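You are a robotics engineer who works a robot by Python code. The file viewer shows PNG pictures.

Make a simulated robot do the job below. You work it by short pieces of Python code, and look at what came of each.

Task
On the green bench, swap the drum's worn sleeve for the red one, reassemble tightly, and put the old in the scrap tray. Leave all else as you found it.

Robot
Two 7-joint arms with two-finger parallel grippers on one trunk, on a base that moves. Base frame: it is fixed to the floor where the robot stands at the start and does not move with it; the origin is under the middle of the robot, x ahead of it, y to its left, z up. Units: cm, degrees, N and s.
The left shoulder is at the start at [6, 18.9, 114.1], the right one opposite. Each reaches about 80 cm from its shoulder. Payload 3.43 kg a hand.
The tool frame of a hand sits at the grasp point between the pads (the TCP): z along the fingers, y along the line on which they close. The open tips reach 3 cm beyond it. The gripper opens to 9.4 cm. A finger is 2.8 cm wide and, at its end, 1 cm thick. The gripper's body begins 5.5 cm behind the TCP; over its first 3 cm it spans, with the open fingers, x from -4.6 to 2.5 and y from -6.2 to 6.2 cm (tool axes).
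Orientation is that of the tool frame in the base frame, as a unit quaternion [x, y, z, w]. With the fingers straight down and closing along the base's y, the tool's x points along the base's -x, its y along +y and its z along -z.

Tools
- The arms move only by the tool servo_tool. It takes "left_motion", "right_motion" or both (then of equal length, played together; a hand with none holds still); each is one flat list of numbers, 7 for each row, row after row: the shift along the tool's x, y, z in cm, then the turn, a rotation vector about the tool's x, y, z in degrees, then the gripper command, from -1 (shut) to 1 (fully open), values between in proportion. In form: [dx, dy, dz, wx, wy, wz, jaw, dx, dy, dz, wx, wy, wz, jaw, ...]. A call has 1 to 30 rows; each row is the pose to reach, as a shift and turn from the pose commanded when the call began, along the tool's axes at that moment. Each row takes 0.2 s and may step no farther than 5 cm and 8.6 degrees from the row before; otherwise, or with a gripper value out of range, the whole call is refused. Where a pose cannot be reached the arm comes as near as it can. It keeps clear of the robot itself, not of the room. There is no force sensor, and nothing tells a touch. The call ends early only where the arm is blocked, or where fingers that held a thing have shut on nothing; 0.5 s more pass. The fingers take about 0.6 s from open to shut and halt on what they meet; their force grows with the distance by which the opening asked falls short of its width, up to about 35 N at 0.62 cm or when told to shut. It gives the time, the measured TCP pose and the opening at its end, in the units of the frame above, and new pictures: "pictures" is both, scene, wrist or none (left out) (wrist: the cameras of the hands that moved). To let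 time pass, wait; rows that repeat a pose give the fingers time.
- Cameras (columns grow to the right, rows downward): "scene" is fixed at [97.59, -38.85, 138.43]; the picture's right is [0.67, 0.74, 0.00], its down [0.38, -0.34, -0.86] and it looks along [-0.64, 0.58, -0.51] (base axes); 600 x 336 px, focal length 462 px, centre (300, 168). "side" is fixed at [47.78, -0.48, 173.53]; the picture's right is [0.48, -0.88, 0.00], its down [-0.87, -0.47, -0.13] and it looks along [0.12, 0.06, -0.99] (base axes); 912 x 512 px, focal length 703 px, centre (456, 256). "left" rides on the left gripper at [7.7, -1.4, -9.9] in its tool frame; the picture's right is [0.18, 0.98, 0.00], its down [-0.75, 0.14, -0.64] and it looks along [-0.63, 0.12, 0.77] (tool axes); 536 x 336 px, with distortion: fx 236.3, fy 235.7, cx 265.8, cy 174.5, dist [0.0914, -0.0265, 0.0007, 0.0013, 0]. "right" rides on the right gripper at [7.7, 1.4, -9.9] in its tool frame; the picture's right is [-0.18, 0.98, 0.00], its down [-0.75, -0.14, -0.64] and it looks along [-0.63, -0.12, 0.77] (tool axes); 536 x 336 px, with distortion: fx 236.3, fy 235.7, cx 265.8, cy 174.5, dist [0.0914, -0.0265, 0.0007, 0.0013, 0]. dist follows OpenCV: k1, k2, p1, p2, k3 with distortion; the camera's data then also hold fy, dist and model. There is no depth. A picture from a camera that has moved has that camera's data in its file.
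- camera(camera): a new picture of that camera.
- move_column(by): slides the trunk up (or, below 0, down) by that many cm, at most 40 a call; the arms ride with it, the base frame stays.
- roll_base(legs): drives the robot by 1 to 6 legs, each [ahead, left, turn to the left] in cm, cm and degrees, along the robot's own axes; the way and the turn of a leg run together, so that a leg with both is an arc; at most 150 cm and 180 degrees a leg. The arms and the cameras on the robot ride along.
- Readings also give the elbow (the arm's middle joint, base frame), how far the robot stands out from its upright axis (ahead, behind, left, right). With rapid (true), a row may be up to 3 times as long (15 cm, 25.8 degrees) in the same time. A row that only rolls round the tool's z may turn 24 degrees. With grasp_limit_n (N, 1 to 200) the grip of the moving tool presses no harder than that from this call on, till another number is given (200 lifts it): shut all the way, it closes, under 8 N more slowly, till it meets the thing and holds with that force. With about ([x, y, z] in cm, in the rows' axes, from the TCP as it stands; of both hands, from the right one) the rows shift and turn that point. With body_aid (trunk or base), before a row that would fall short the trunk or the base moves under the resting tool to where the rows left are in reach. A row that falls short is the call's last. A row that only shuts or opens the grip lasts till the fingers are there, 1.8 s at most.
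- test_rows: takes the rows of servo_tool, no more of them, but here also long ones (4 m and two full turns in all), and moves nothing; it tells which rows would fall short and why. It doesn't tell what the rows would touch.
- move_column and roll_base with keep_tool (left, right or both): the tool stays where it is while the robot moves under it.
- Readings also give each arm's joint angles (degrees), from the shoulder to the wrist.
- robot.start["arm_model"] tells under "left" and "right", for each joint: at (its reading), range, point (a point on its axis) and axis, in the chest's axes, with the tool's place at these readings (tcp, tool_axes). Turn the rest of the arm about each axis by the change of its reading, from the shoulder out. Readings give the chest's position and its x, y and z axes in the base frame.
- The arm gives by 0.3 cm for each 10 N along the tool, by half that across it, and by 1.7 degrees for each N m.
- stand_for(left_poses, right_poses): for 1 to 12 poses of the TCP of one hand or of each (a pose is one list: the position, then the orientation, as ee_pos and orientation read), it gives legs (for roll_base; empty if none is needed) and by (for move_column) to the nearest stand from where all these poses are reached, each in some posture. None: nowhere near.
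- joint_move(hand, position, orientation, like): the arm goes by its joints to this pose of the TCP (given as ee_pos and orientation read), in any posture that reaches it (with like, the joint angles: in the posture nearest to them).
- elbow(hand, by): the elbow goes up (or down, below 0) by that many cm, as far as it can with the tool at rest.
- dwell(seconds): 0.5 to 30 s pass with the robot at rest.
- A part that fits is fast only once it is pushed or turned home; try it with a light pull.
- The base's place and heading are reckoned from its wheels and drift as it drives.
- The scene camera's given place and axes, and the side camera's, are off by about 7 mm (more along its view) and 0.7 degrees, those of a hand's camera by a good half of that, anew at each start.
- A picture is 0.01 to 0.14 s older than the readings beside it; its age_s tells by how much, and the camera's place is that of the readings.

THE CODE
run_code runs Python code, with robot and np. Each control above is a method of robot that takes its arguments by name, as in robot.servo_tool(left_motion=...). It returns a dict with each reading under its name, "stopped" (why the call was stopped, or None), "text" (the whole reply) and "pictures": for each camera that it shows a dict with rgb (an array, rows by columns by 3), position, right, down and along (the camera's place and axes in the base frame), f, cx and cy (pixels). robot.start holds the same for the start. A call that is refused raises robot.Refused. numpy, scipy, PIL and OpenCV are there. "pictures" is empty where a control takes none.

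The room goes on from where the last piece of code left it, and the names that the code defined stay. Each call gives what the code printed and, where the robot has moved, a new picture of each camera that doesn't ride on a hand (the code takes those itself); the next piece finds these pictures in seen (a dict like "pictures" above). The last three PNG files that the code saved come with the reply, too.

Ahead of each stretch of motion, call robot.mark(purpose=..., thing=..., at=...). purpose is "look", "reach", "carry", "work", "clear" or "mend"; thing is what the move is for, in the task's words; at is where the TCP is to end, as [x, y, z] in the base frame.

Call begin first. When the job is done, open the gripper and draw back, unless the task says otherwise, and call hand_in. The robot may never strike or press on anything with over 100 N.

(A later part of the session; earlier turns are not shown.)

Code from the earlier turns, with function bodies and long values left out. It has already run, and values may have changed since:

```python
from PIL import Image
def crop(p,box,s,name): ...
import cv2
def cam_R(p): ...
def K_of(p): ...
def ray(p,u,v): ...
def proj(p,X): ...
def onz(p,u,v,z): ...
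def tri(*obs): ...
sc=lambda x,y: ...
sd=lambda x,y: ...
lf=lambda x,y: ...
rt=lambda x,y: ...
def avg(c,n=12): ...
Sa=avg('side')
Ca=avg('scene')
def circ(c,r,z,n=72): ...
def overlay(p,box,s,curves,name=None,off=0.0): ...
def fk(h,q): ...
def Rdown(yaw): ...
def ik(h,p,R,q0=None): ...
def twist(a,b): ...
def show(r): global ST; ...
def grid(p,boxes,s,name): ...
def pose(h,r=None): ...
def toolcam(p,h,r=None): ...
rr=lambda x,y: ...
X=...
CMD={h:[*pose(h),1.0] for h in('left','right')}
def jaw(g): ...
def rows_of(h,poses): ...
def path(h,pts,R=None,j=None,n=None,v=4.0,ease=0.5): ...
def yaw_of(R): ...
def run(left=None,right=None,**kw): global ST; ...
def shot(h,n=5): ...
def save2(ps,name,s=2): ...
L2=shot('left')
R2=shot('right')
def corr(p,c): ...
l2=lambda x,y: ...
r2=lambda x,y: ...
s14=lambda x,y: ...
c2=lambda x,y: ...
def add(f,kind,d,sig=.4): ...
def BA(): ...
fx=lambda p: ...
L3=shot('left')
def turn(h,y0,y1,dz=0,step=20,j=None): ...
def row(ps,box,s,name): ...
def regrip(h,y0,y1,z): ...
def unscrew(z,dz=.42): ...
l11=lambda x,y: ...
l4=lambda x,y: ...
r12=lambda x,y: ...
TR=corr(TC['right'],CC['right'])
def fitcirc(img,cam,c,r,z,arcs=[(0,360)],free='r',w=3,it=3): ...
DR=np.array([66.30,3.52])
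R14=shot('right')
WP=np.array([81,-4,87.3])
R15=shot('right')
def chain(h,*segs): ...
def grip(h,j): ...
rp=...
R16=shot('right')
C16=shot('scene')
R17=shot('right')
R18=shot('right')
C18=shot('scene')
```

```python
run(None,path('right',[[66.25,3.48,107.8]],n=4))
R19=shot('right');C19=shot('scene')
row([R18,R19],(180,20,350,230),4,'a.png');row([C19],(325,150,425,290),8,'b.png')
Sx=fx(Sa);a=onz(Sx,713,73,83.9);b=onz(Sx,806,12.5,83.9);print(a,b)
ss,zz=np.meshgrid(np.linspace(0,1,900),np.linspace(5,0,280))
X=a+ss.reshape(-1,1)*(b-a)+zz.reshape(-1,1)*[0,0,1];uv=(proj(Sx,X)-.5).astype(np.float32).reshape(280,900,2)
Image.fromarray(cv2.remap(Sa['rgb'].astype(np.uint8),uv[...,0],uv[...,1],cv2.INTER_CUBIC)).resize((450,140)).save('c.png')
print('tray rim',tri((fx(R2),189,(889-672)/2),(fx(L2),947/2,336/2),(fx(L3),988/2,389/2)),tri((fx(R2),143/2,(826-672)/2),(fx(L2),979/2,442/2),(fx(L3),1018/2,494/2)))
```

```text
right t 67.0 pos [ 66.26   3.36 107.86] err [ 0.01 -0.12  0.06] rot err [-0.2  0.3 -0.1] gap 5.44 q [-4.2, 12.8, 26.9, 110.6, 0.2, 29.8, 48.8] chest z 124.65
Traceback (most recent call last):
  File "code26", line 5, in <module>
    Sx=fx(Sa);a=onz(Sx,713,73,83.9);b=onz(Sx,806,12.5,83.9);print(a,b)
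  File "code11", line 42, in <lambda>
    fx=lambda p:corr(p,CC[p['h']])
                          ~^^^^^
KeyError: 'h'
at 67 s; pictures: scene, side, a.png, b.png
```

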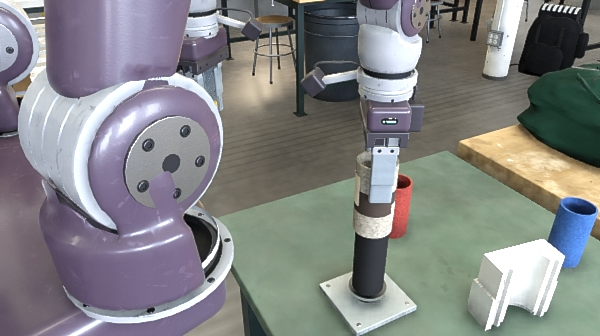

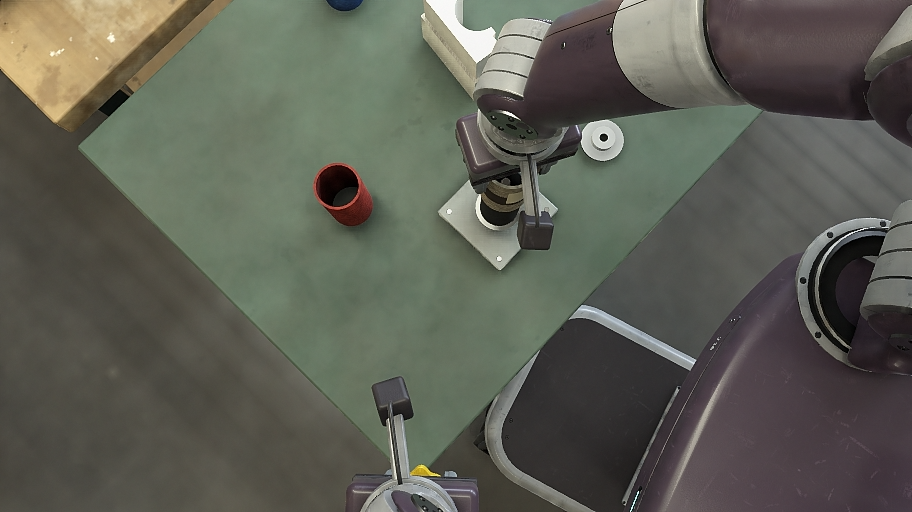

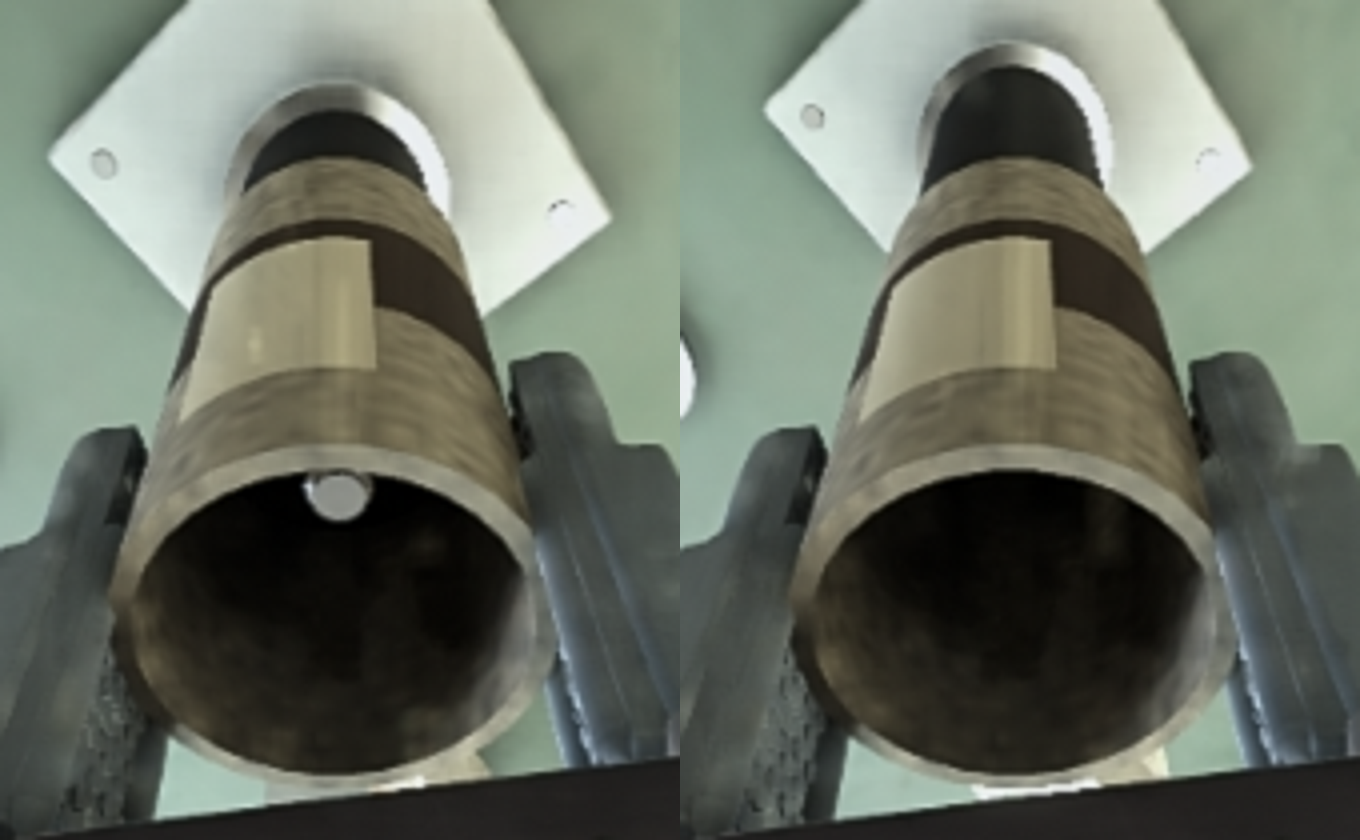

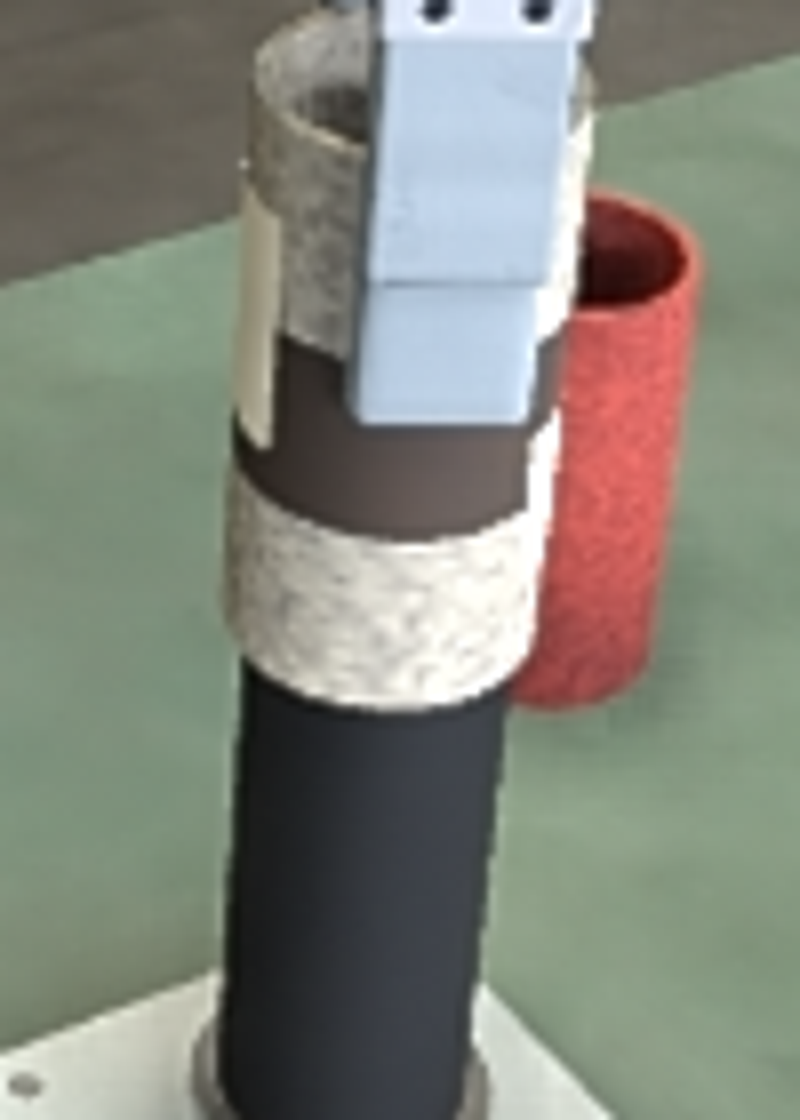

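```python
Sa['h']='side';Ca['h']='scene'
Sx=fx(Sa);a=onz(Sx,713,73,83.9);b=onz(Sx,806,12.5,83.9);print(a,b)
ss,zz=np.meshgrid(np.linspace(0,1,900),np.linspace(5,0,280))
X=a+ss.reshape(-1,1)*(b-a)+zz.reshape(-1,1)*[0,0,1];uv=(proj(Sx,X)-.5).astype(np.float32).reshape(280,900,2)
Image.fromarray(cv2.remap(Sa['rgb'].astype(np.uint8),uv[...,0],uv[...,1],cv2.INTER_CUBIC)).resize((450,140)).save('c.png')
print('tray rim',tri((fx(R2),189,(889-672)/2),(fx(L2),947/2,336/2),(fx(L3),988/2,389/2)),tri((fx(R2),143/2,(826-672)/2),(fx(L2),979/2,442/2),(fx(L3),1018/2,494/2)))
save2([R19,R15],'a.png')
```

```text
[ 96.08866179 -13.20862694  83.9       ] [109.53053959 -20.56705257  83.9       ]
tray rim (array([102.22,   1.6 ,  87.8 ]), [0.15, 0.26, 0.12]) (array([117.69,  -6.05,  87.07]), [0.09, 0.06, 0.08])
at 67 s; pictures: c.png, a.png
```

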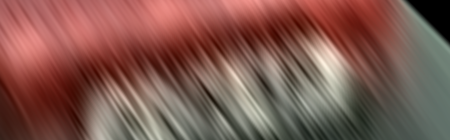

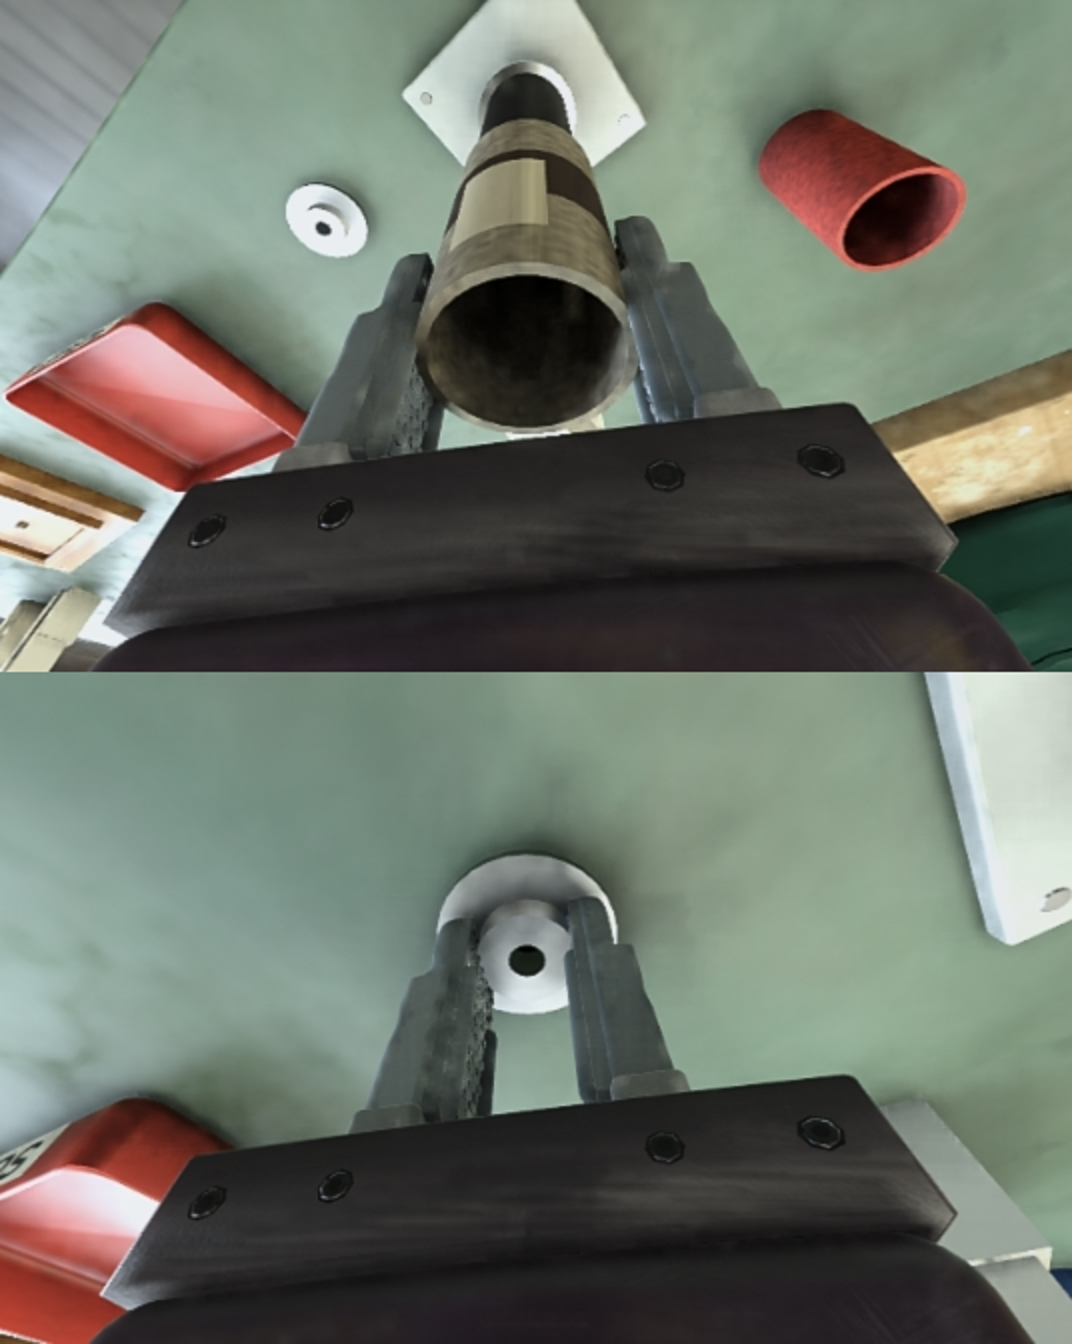

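```python
T=np.array([105.5,-9.2,93.6])
rp=chain('right',lambda:path('right',[[66.25,3.48,111.2],[70,2.3,113],[95,-6,108],[104.8,-9,102],[T[0],T[1],95.5]],n=16),lambda:path('right',[T],n=3))
print(robot.test_rows(right_motion=rows_of('right',rp))['text'],np.array([x[0] for x in rp[:5]]).round(1))
robot.mark(purpose='carry',thing='worn sleeve',at=T.tolist())
run(None,rp)
R20=shot('right');save2([R20],'a.png');row([R19,R20],(180,20,350,230),4,'b.png')
```

```text
every row is in reach [[ 66.2   3.5 110. ]
 [ 66.5   3.4 111.7]
 [ 69.5   2.5 113. ]
 [ 72.5   1.5 112.9]
 [ 75.9   0.4 112.6]]
right t 71.3 pos [105.67  -9.4   93.92] err [ 0.17 -0.2   0.32] rot err [-0.1  0.1 -0.1] gap 5.44 q [61.4, 44.9, 27.3, 82.7, -0.3, 25.2, -16.3] chest z 124.69
at 71 s; pictures: scene, side, a.png, b.png
```

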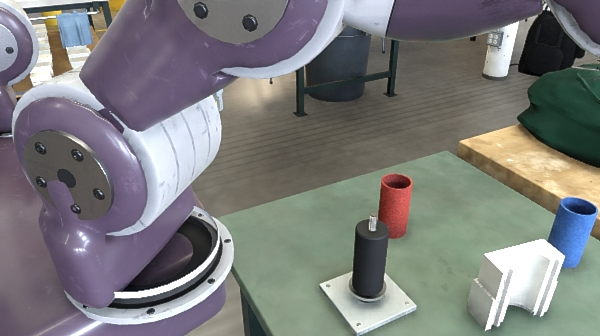

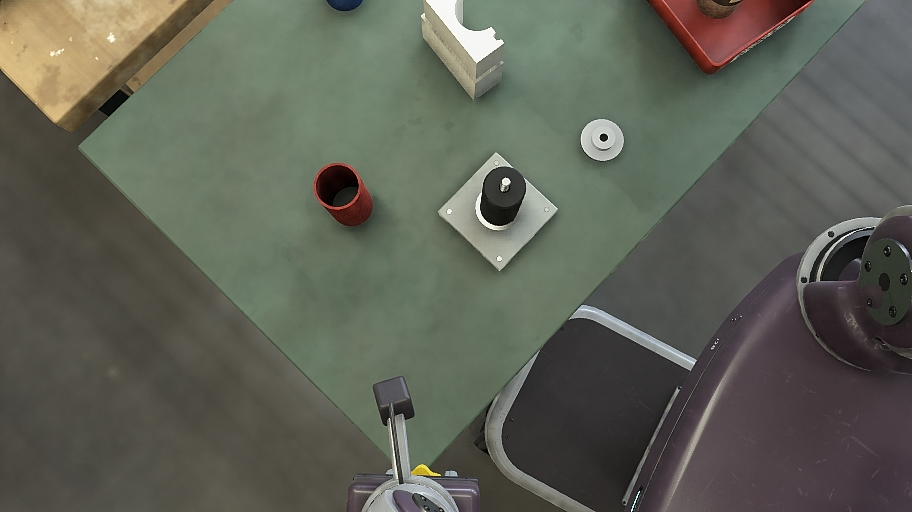

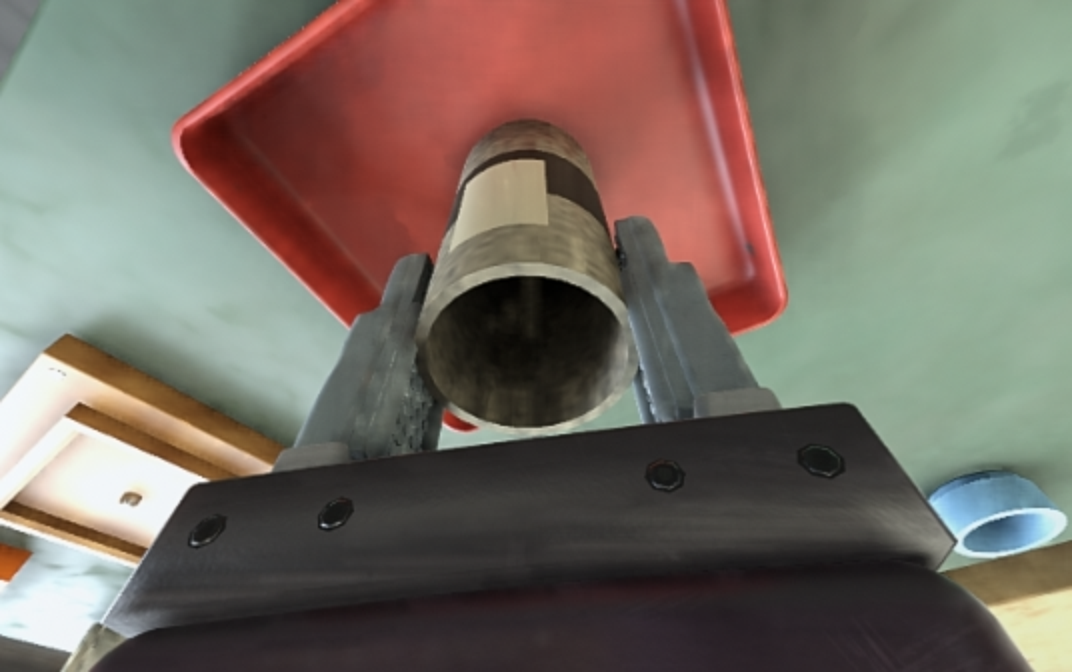

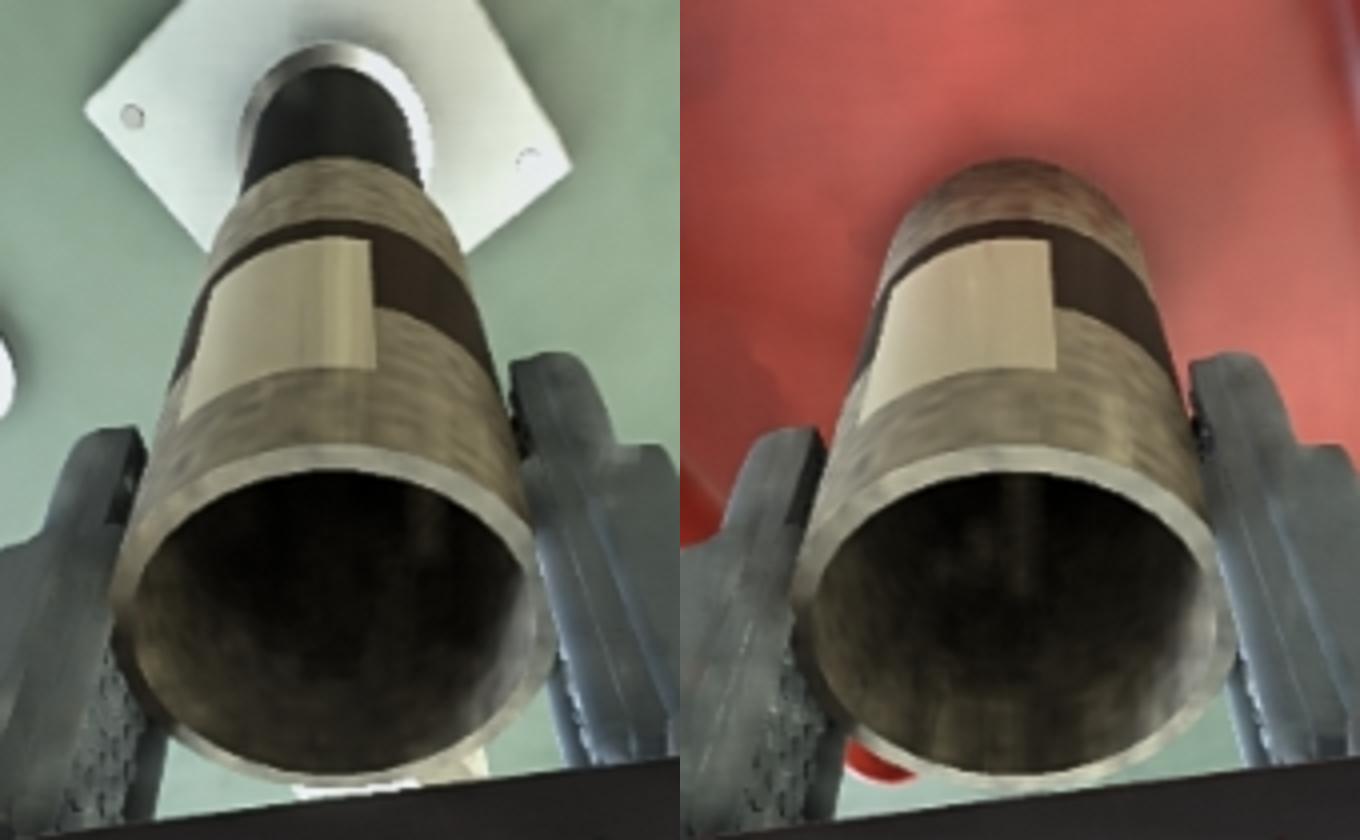

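```python
RS=np.array([58.25,20.52])
rp=chain('right',lambda:grip('right',jaw(8)),lambda:path('right',[[T[0],T[1],100],[97,-4,106.5],[70,13.2,106],[59.5,19.7,102.5],[RS[0],RS[1],99.3]],n=20))
print(robot.test_rows(right_motion=rows_of('right',rp))['text'],np.array([x[0] for x in rp[:6]]).round(1))
robot.mark(purpose='reach',thing='red sleeve',at=[RS[0],RS[1],93.3])
run(None,rp)
R21=shot('right');C21=shot('scene')
print('old',fitcirc(R16['rgb'],TR,[0.2,0],2.4,-1.3,free='z',w=4),fitcirc(R17['rgb'],TR,[0.2,0],2.4,-1.3,free='z',w=4))
c,_=fitcirc(R21['rgb'],TR,[0.2,0],2.69,4.8,arcs=[(70,290)],free='z',w=5);print('red outer',c,_)
c2_,_=fitcirc(R21['rgb'],TR,c,2.4,c[3],free='z',w=2);print('red inner',c2_,_)
overlay(TR|{'rgb':R21['rgb']},(180,20,360,200),6,[circ(c,2.69,c[3]),circ(c2_,2.4,c2_[3]),circ(c2_,2.69,c2_[3]+10.75)],'a.png');row([C21],(345,120,445,250),8,'b.png')
```

```text
every row is in reach [[105.5  -9.2  93.6]
 [105.5  -9.2  95.7]
 [105.5  -9.2  98.1]
 [105.5  -9.2 100.3]
 [104.3  -8.5 102.6]
 [101.6  -6.8 104.9]]
right t 76.1 pos [58.23 20.37 99.31] err [-0.02 -0.15  0.01] rot err [-0.4 -0.  -0.1] gap 8.06 q [-12.1, 53.6, 16.1, 64.6, 0.0, 45.9, 56.9] chest z 124.61
old (array([ 0.197,  0.006,  2.4  , -1.255]), 0.1) (array([ 0.208, -0.017,  2.4  , -1.248]), 0.11)
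red outer [-1.013 -0.19   2.69   6.149] 0.09
red inner [-0.096 -0.02   2.4    4.435] 0.08
at 76 s; pictures: scene, side, a.png, b.png
```

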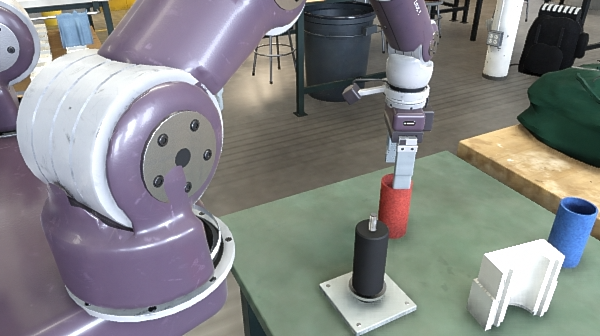

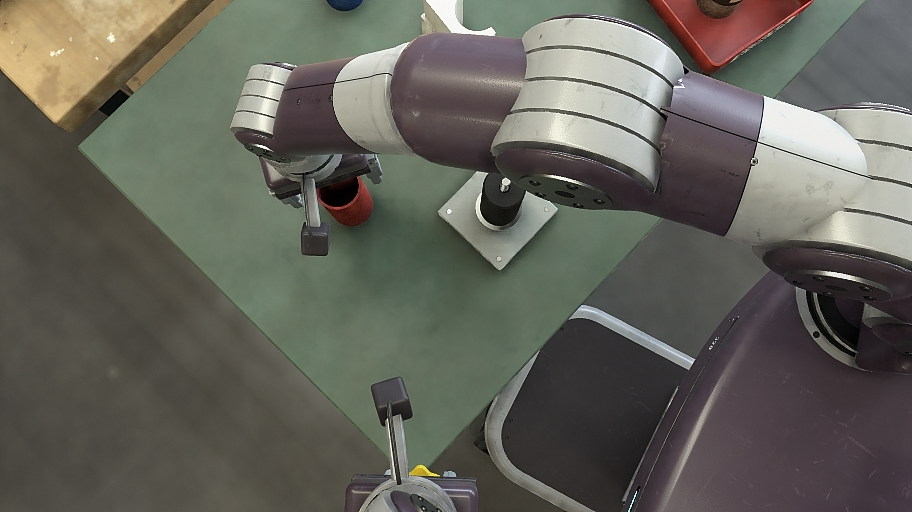

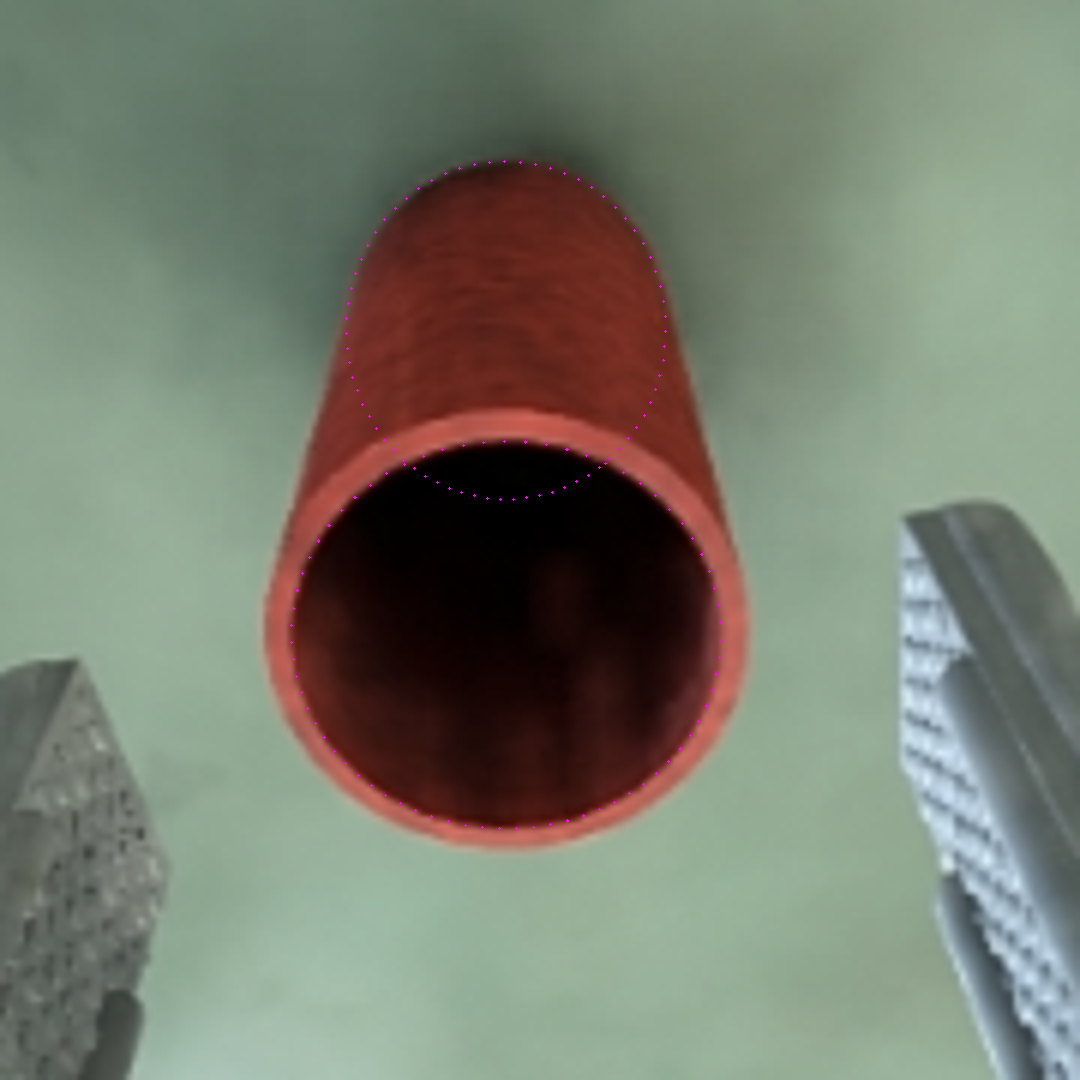

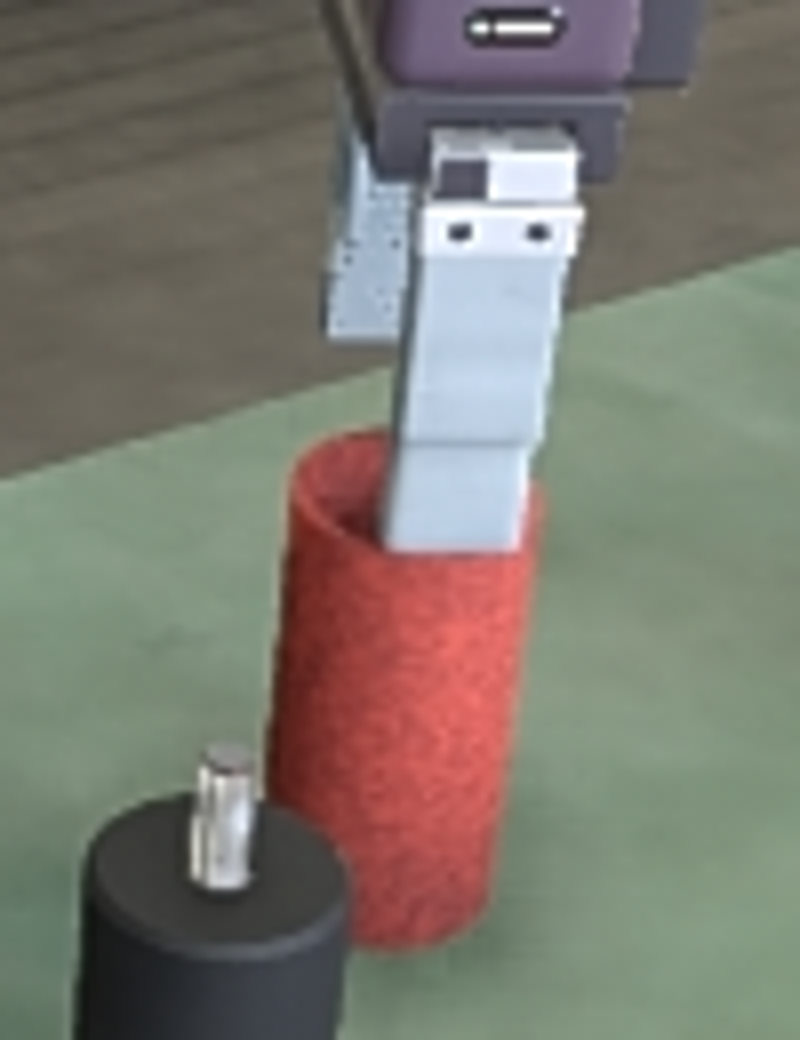

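```python
RS=np.array([58.39,20.66])
run(None,chain('right',lambda:path('right',[[RS[0],RS[1],93.5]],j=jaw(7.2),n=4),lambda:grip('right',-1)))
R22=shot('right')
print(fitcirc(R22['rgb'],TR,[0.15,0],2.4,-1.3,free='z',w=4))
row([R19,R22],(180,20,350,230),4,'b.png')
```

```text
right t 78.7 pos [58.34 20.43 93.55] err [-0.05 -0.23  0.05] rot err [-0.1 -0.1 -0.1] gap 5.44 q [-12.0, 61.3, 17.1, 60.2, -0.1, 41.5, 56.8] chest z 124.61
(array([ 0.003, -0.025,  2.4  , -1.264]), 0.13)
at 79 s; pictures: scene, side, b.png
```

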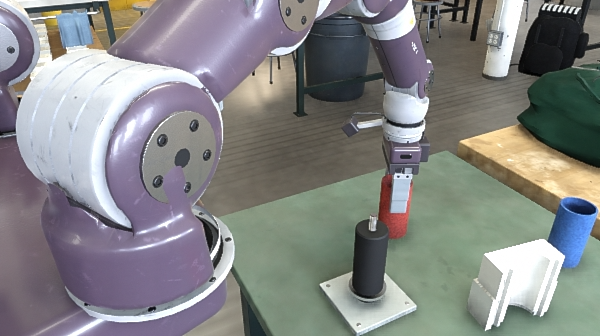

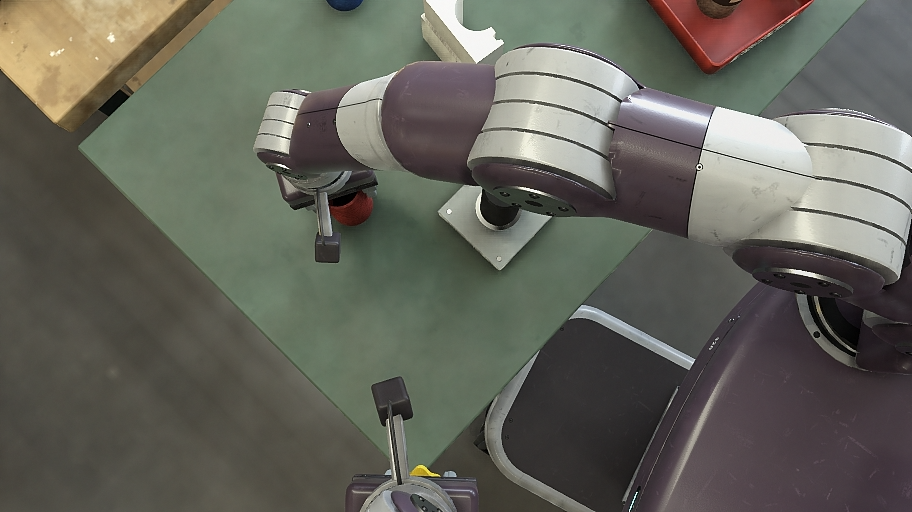

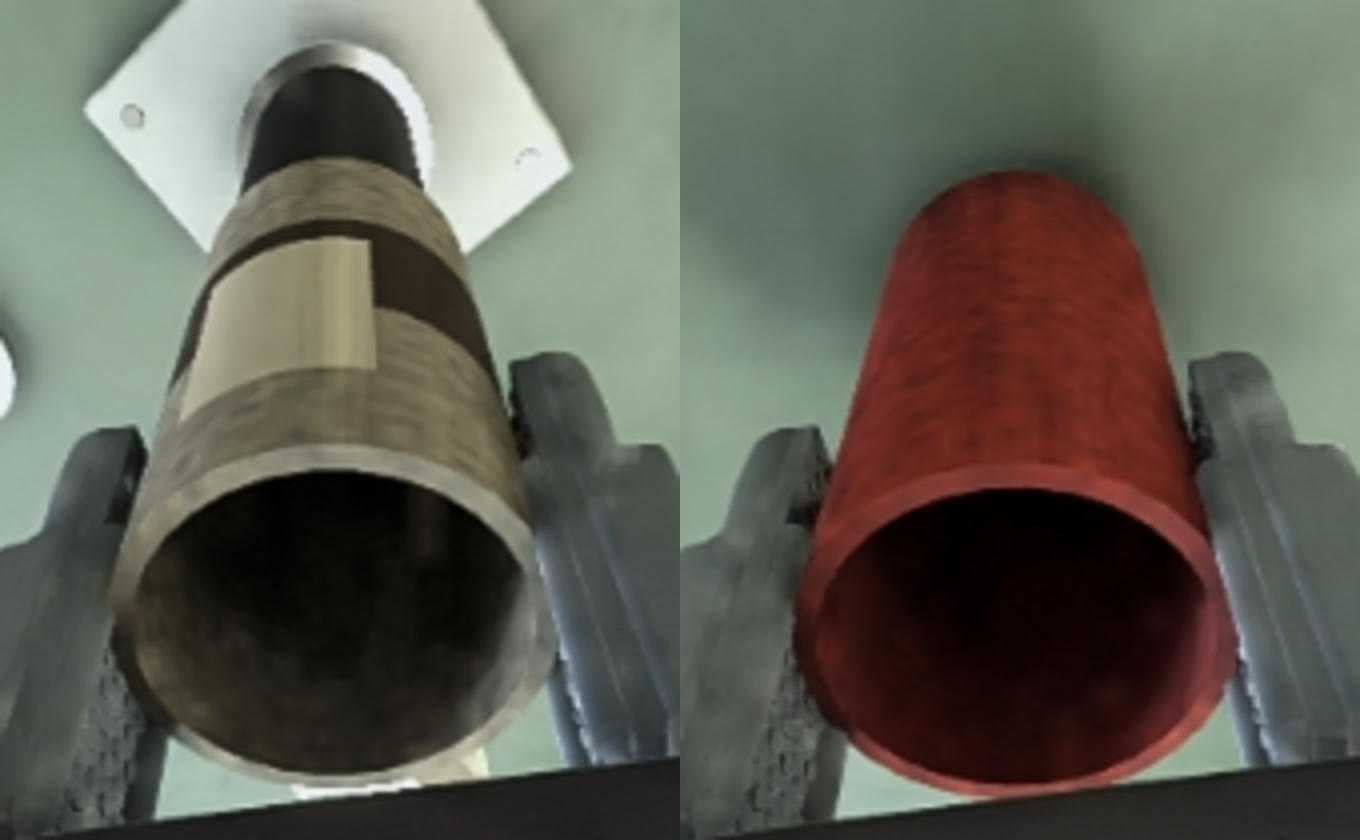

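```python
DS=np.array([66.10,3.33])
rp=chain('right',lambda:path('right',[[RS[0],RS[1],97],[60,17,106],[63,10.5,111.5],[65.6,4.5,112.6],[DS[0],DS[1],111.6]],n=12),lambda:path('right',[[DS[0],DS[1],107.8]],n=4))
print(robot.test_rows(right_motion=rows_of('right',rp))['text'])
robot.mark(purpose='carry',thing='red sleeve',at=[DS[0],DS[1],96.4])
run(None,rp)
R23=shot('right');C23=shot('scene')
row([R19,R23],(195,10,335,130),5,'a.png');row([C19,C23],(345,190,405,280),11,'b.png')
for n_,p in(('old',R19),('red',R23)):
    print(n_,'top',fitcirc(p['rgb'],TR,[0.1,0],2.4,-1.25,free='',w=4,arcs=[(-80,80)]),'bottom',fitcirc(p['rgb'],TR,[0.1,0],2.69,9.5,arcs=[(-60,60)],free='',w=3),'drum foot',fitcirc(p['rgb'],TR,[0.1,0],2.33,20.9,arcs=[(-65,65)],free='',w=3))
```

```text
every row is in reach
right t 82.3 pos [ 66.07   2.98 107.88] err [-0.03 -0.35  0.08] rot err [-0.2 -0.1 -0.1] gap 5.43 q [-4.8, 10.4, 30.3, 109.2, -0.1, 30.2, 49.6] chest z 124.71
old top (array([ 0.206, -0.018,  2.4  , -1.25 ]), 0.11) bottom (array([2.44e-01, 6.00e-03, 2.69e+00, 9.50e+00]), 0.09) drum foot (array([ 0.144, -0.121,  2.33 , 20.9  ]), 0.1)
red top (array([-0.008, -0.03 ,  2.4  , -1.25 ]), 0.12) bottom (array([ 0.045, -0.024,  2.69 ,  9.5  ]), 0.1) drum foot (array([-0.238,  0.033,  2.33 , 20.9  ]), 0.08)
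at 82 s; pictures: scene, side, a.png, b.png
```

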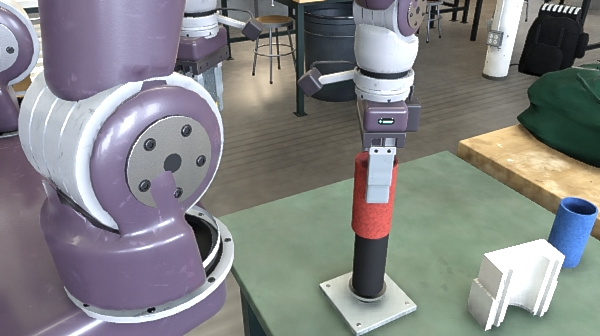

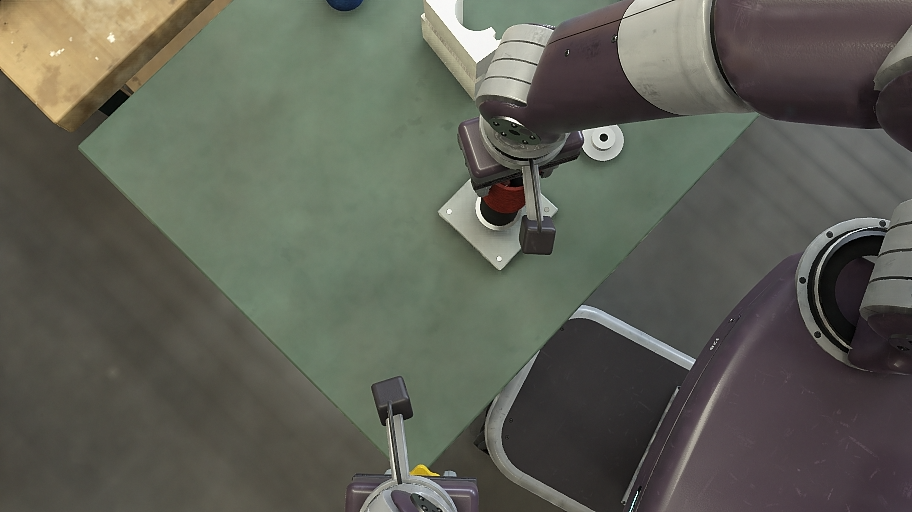

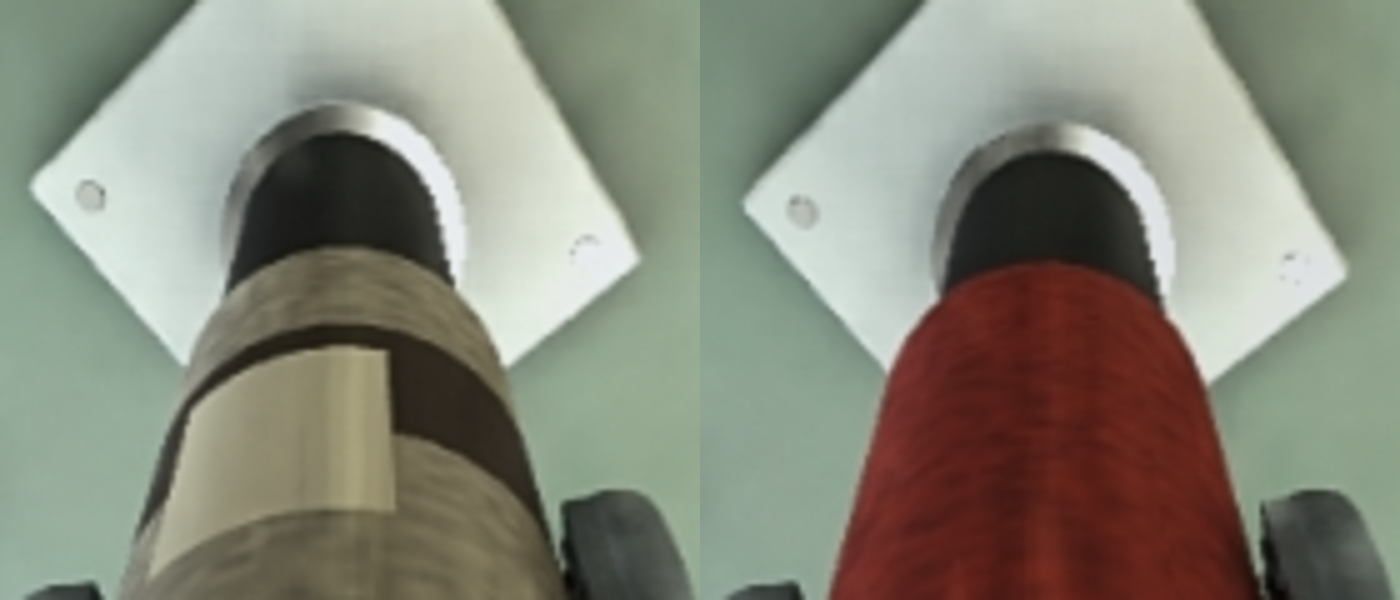

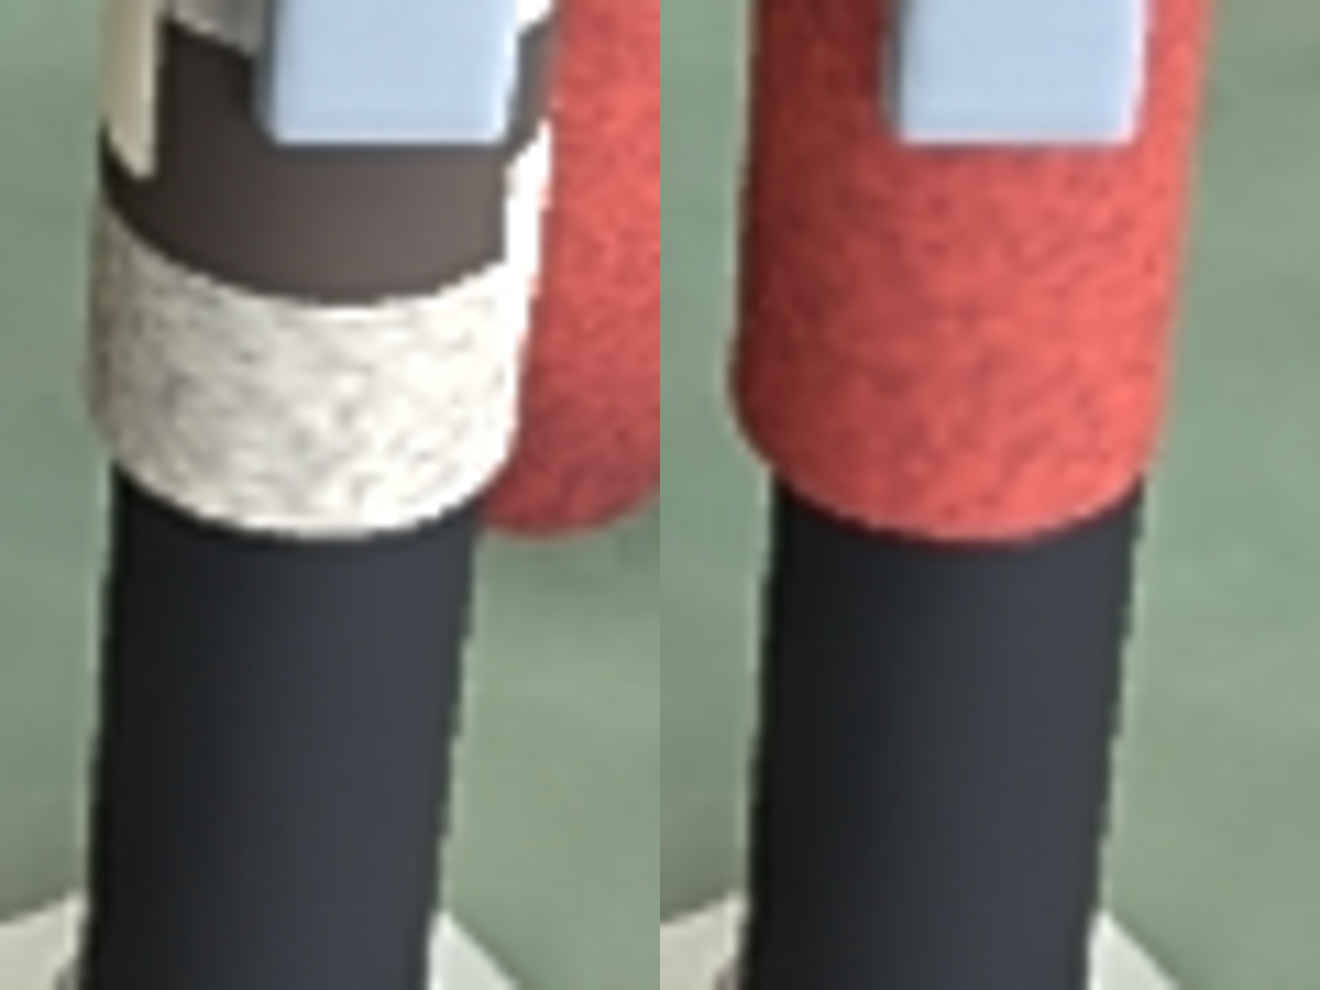

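```python
DS=np.array([66.21,3.53]);R45=Rdown(45)
robot.mark(purpose='work',thing='red sleeve',at=[DS[0],DS[1],96.3])
run(None,[(np.array([DS[0],DS[1],z]),R45,-1) for z in(107.65,107.3,106.9,106.4,105.7)])
R24=shot('right');C24=shot('scene')
row([R23,R24],(180,20,350,230),4,'a.png');row([C23,C24],(345,190,405,280),11,'b.png')
p=R24;print('top',fitcirc(p['rgb'],TR,[0.,0],2.4,-1.25,free='',w=4,arcs=[(-80,80)]),'bottom',fitcirc(p['rgb'],TR,[0.,0],2.69,9.5,arcs=[(-60,60)],free='',w=3),'drum foot',fitcirc(p['rgb'],TR,[0.,0],2.33,18.8,arcs=[(-65,65)],free='',w=3))
```

```text
right t 83.8 pos [ 66.21   3.44 105.83] err [ 0.   -0.09  0.13] rot err [-0.2 -0.1 -0.1] gap 5.43 q [-4.5, 13.2, 31.8, 107.9, -0.1, 27.2, 49.3] chest z 124.71
top (array([-0.008, -0.029,  2.4  , -1.25 ]), 0.11) bottom (array([ 0.045, -0.026,  2.69 ,  9.5  ]), 0.11) drum foot (array([ 0.094, -0.071,  2.33 , 18.8  ]), 0.09)
at 84 s; pictures: scene, side, a.png, b.png
```

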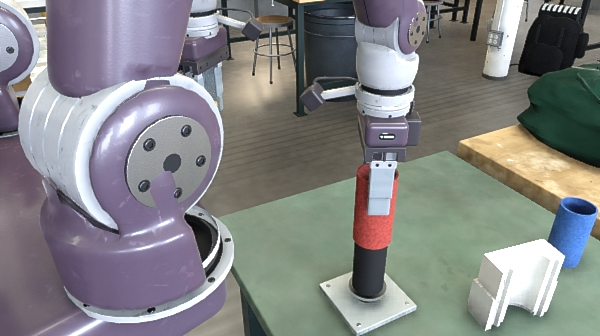

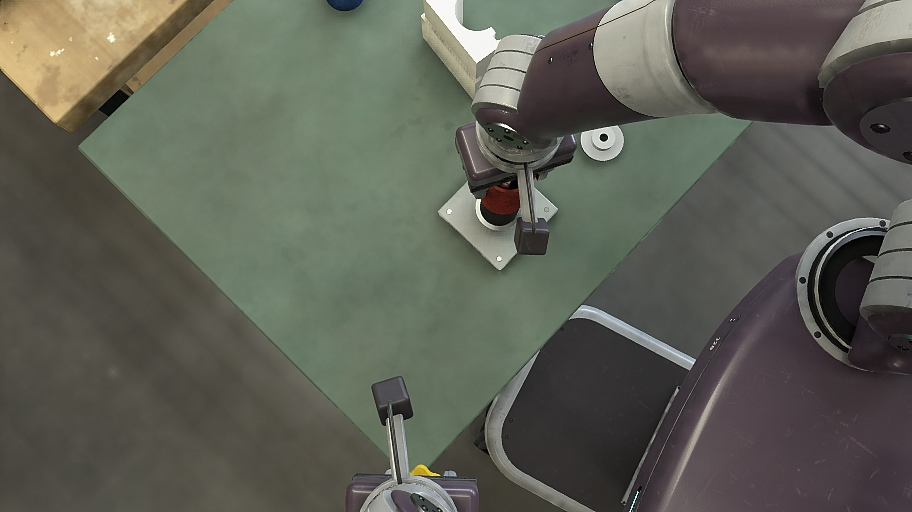

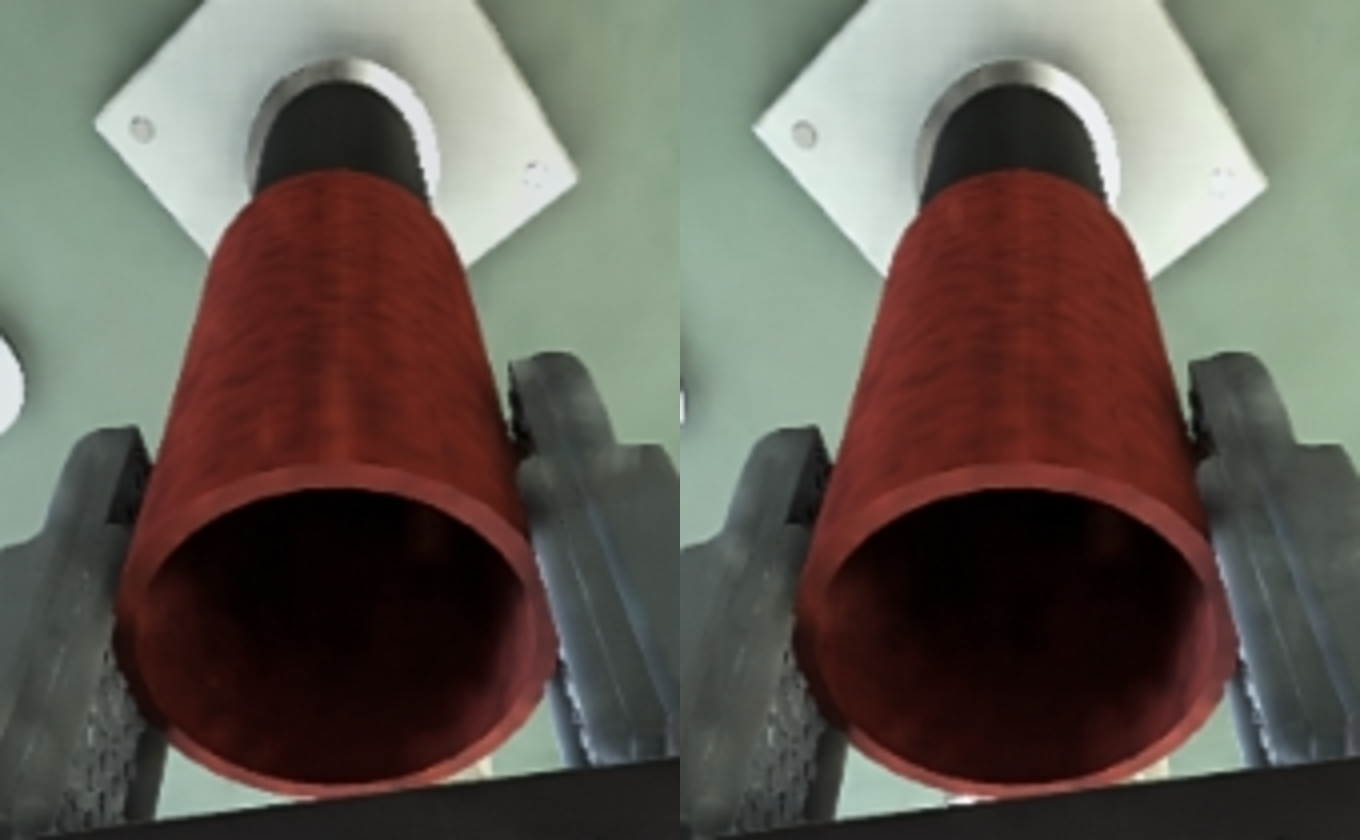

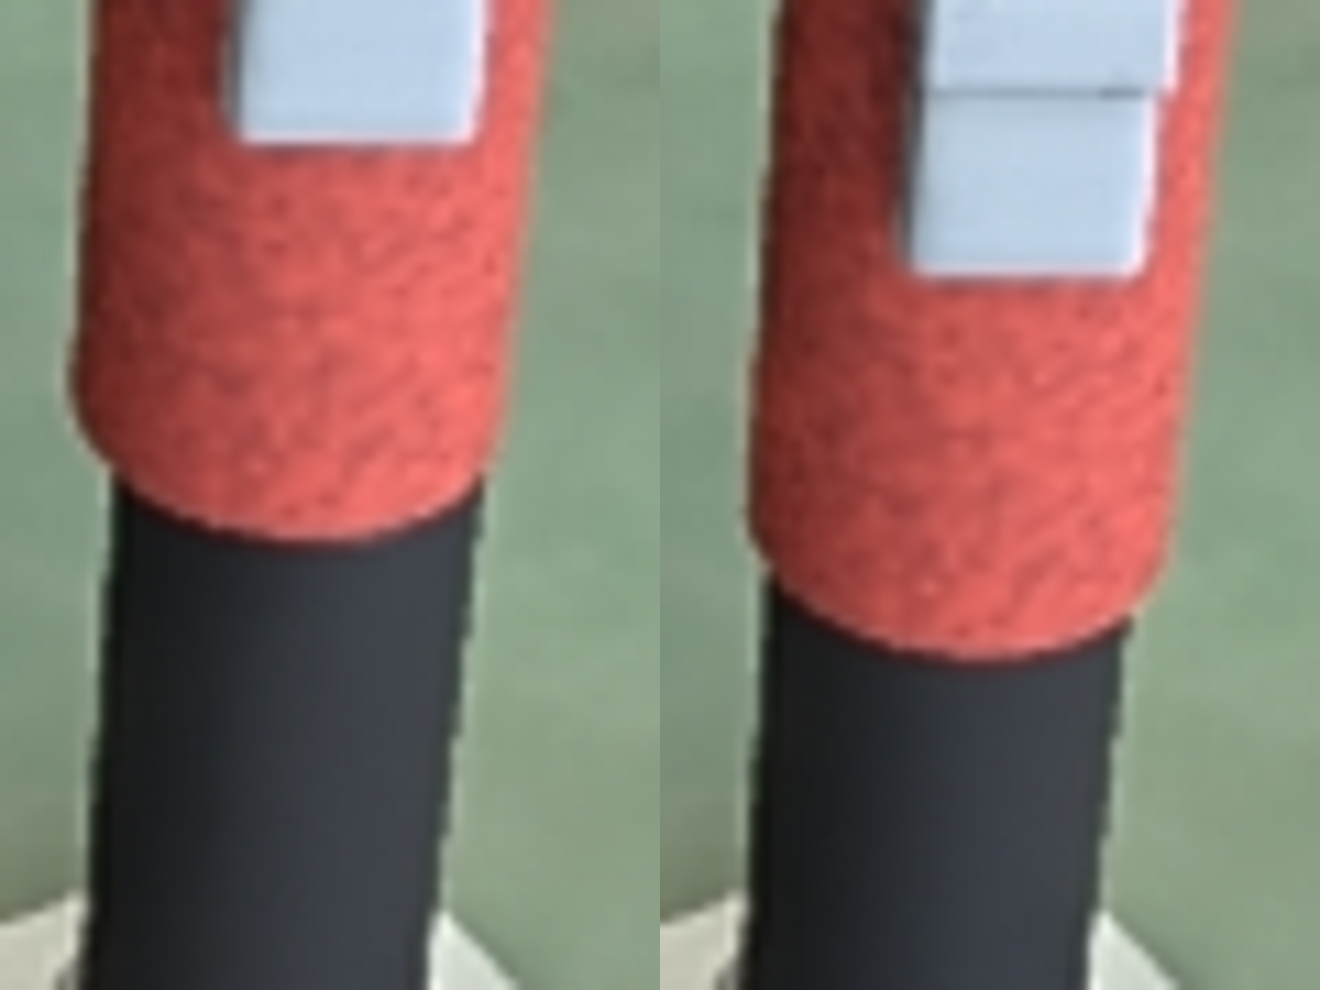

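```python
run(None,chain('right',lambda:path('right',[[66.15,3.45,97.2]],n=6,ease=.3),lambda:path('right',[[66.14,3.43,96.2]],n=3)))
R25=shot('right');C25=shot('scene')
row([R17,R25],(180,20,350,230),4,'a.png');row([C16,C25],(340,210,400,315),10,'b.png')
p=R25;print('top',fitcirc(p['rgb'],TR,[0.,0],2.4,-1.25,free='z',w=4))
```

```text
right t 85.9 pos [66.14  3.2  96.49] err [ 0.   -0.23  0.29] rot err [ 0.   0.  -0.1] gap 5.43 q [-4.6, 26.3, 38.7, 101.5, -0.4, 13.7, 49.7] chest z 124.62
top (array([ 0.027, -0.021,  2.4  , -1.308]), 0.11)
at 86 s; pictures: scene, side, a.png, b.png
```

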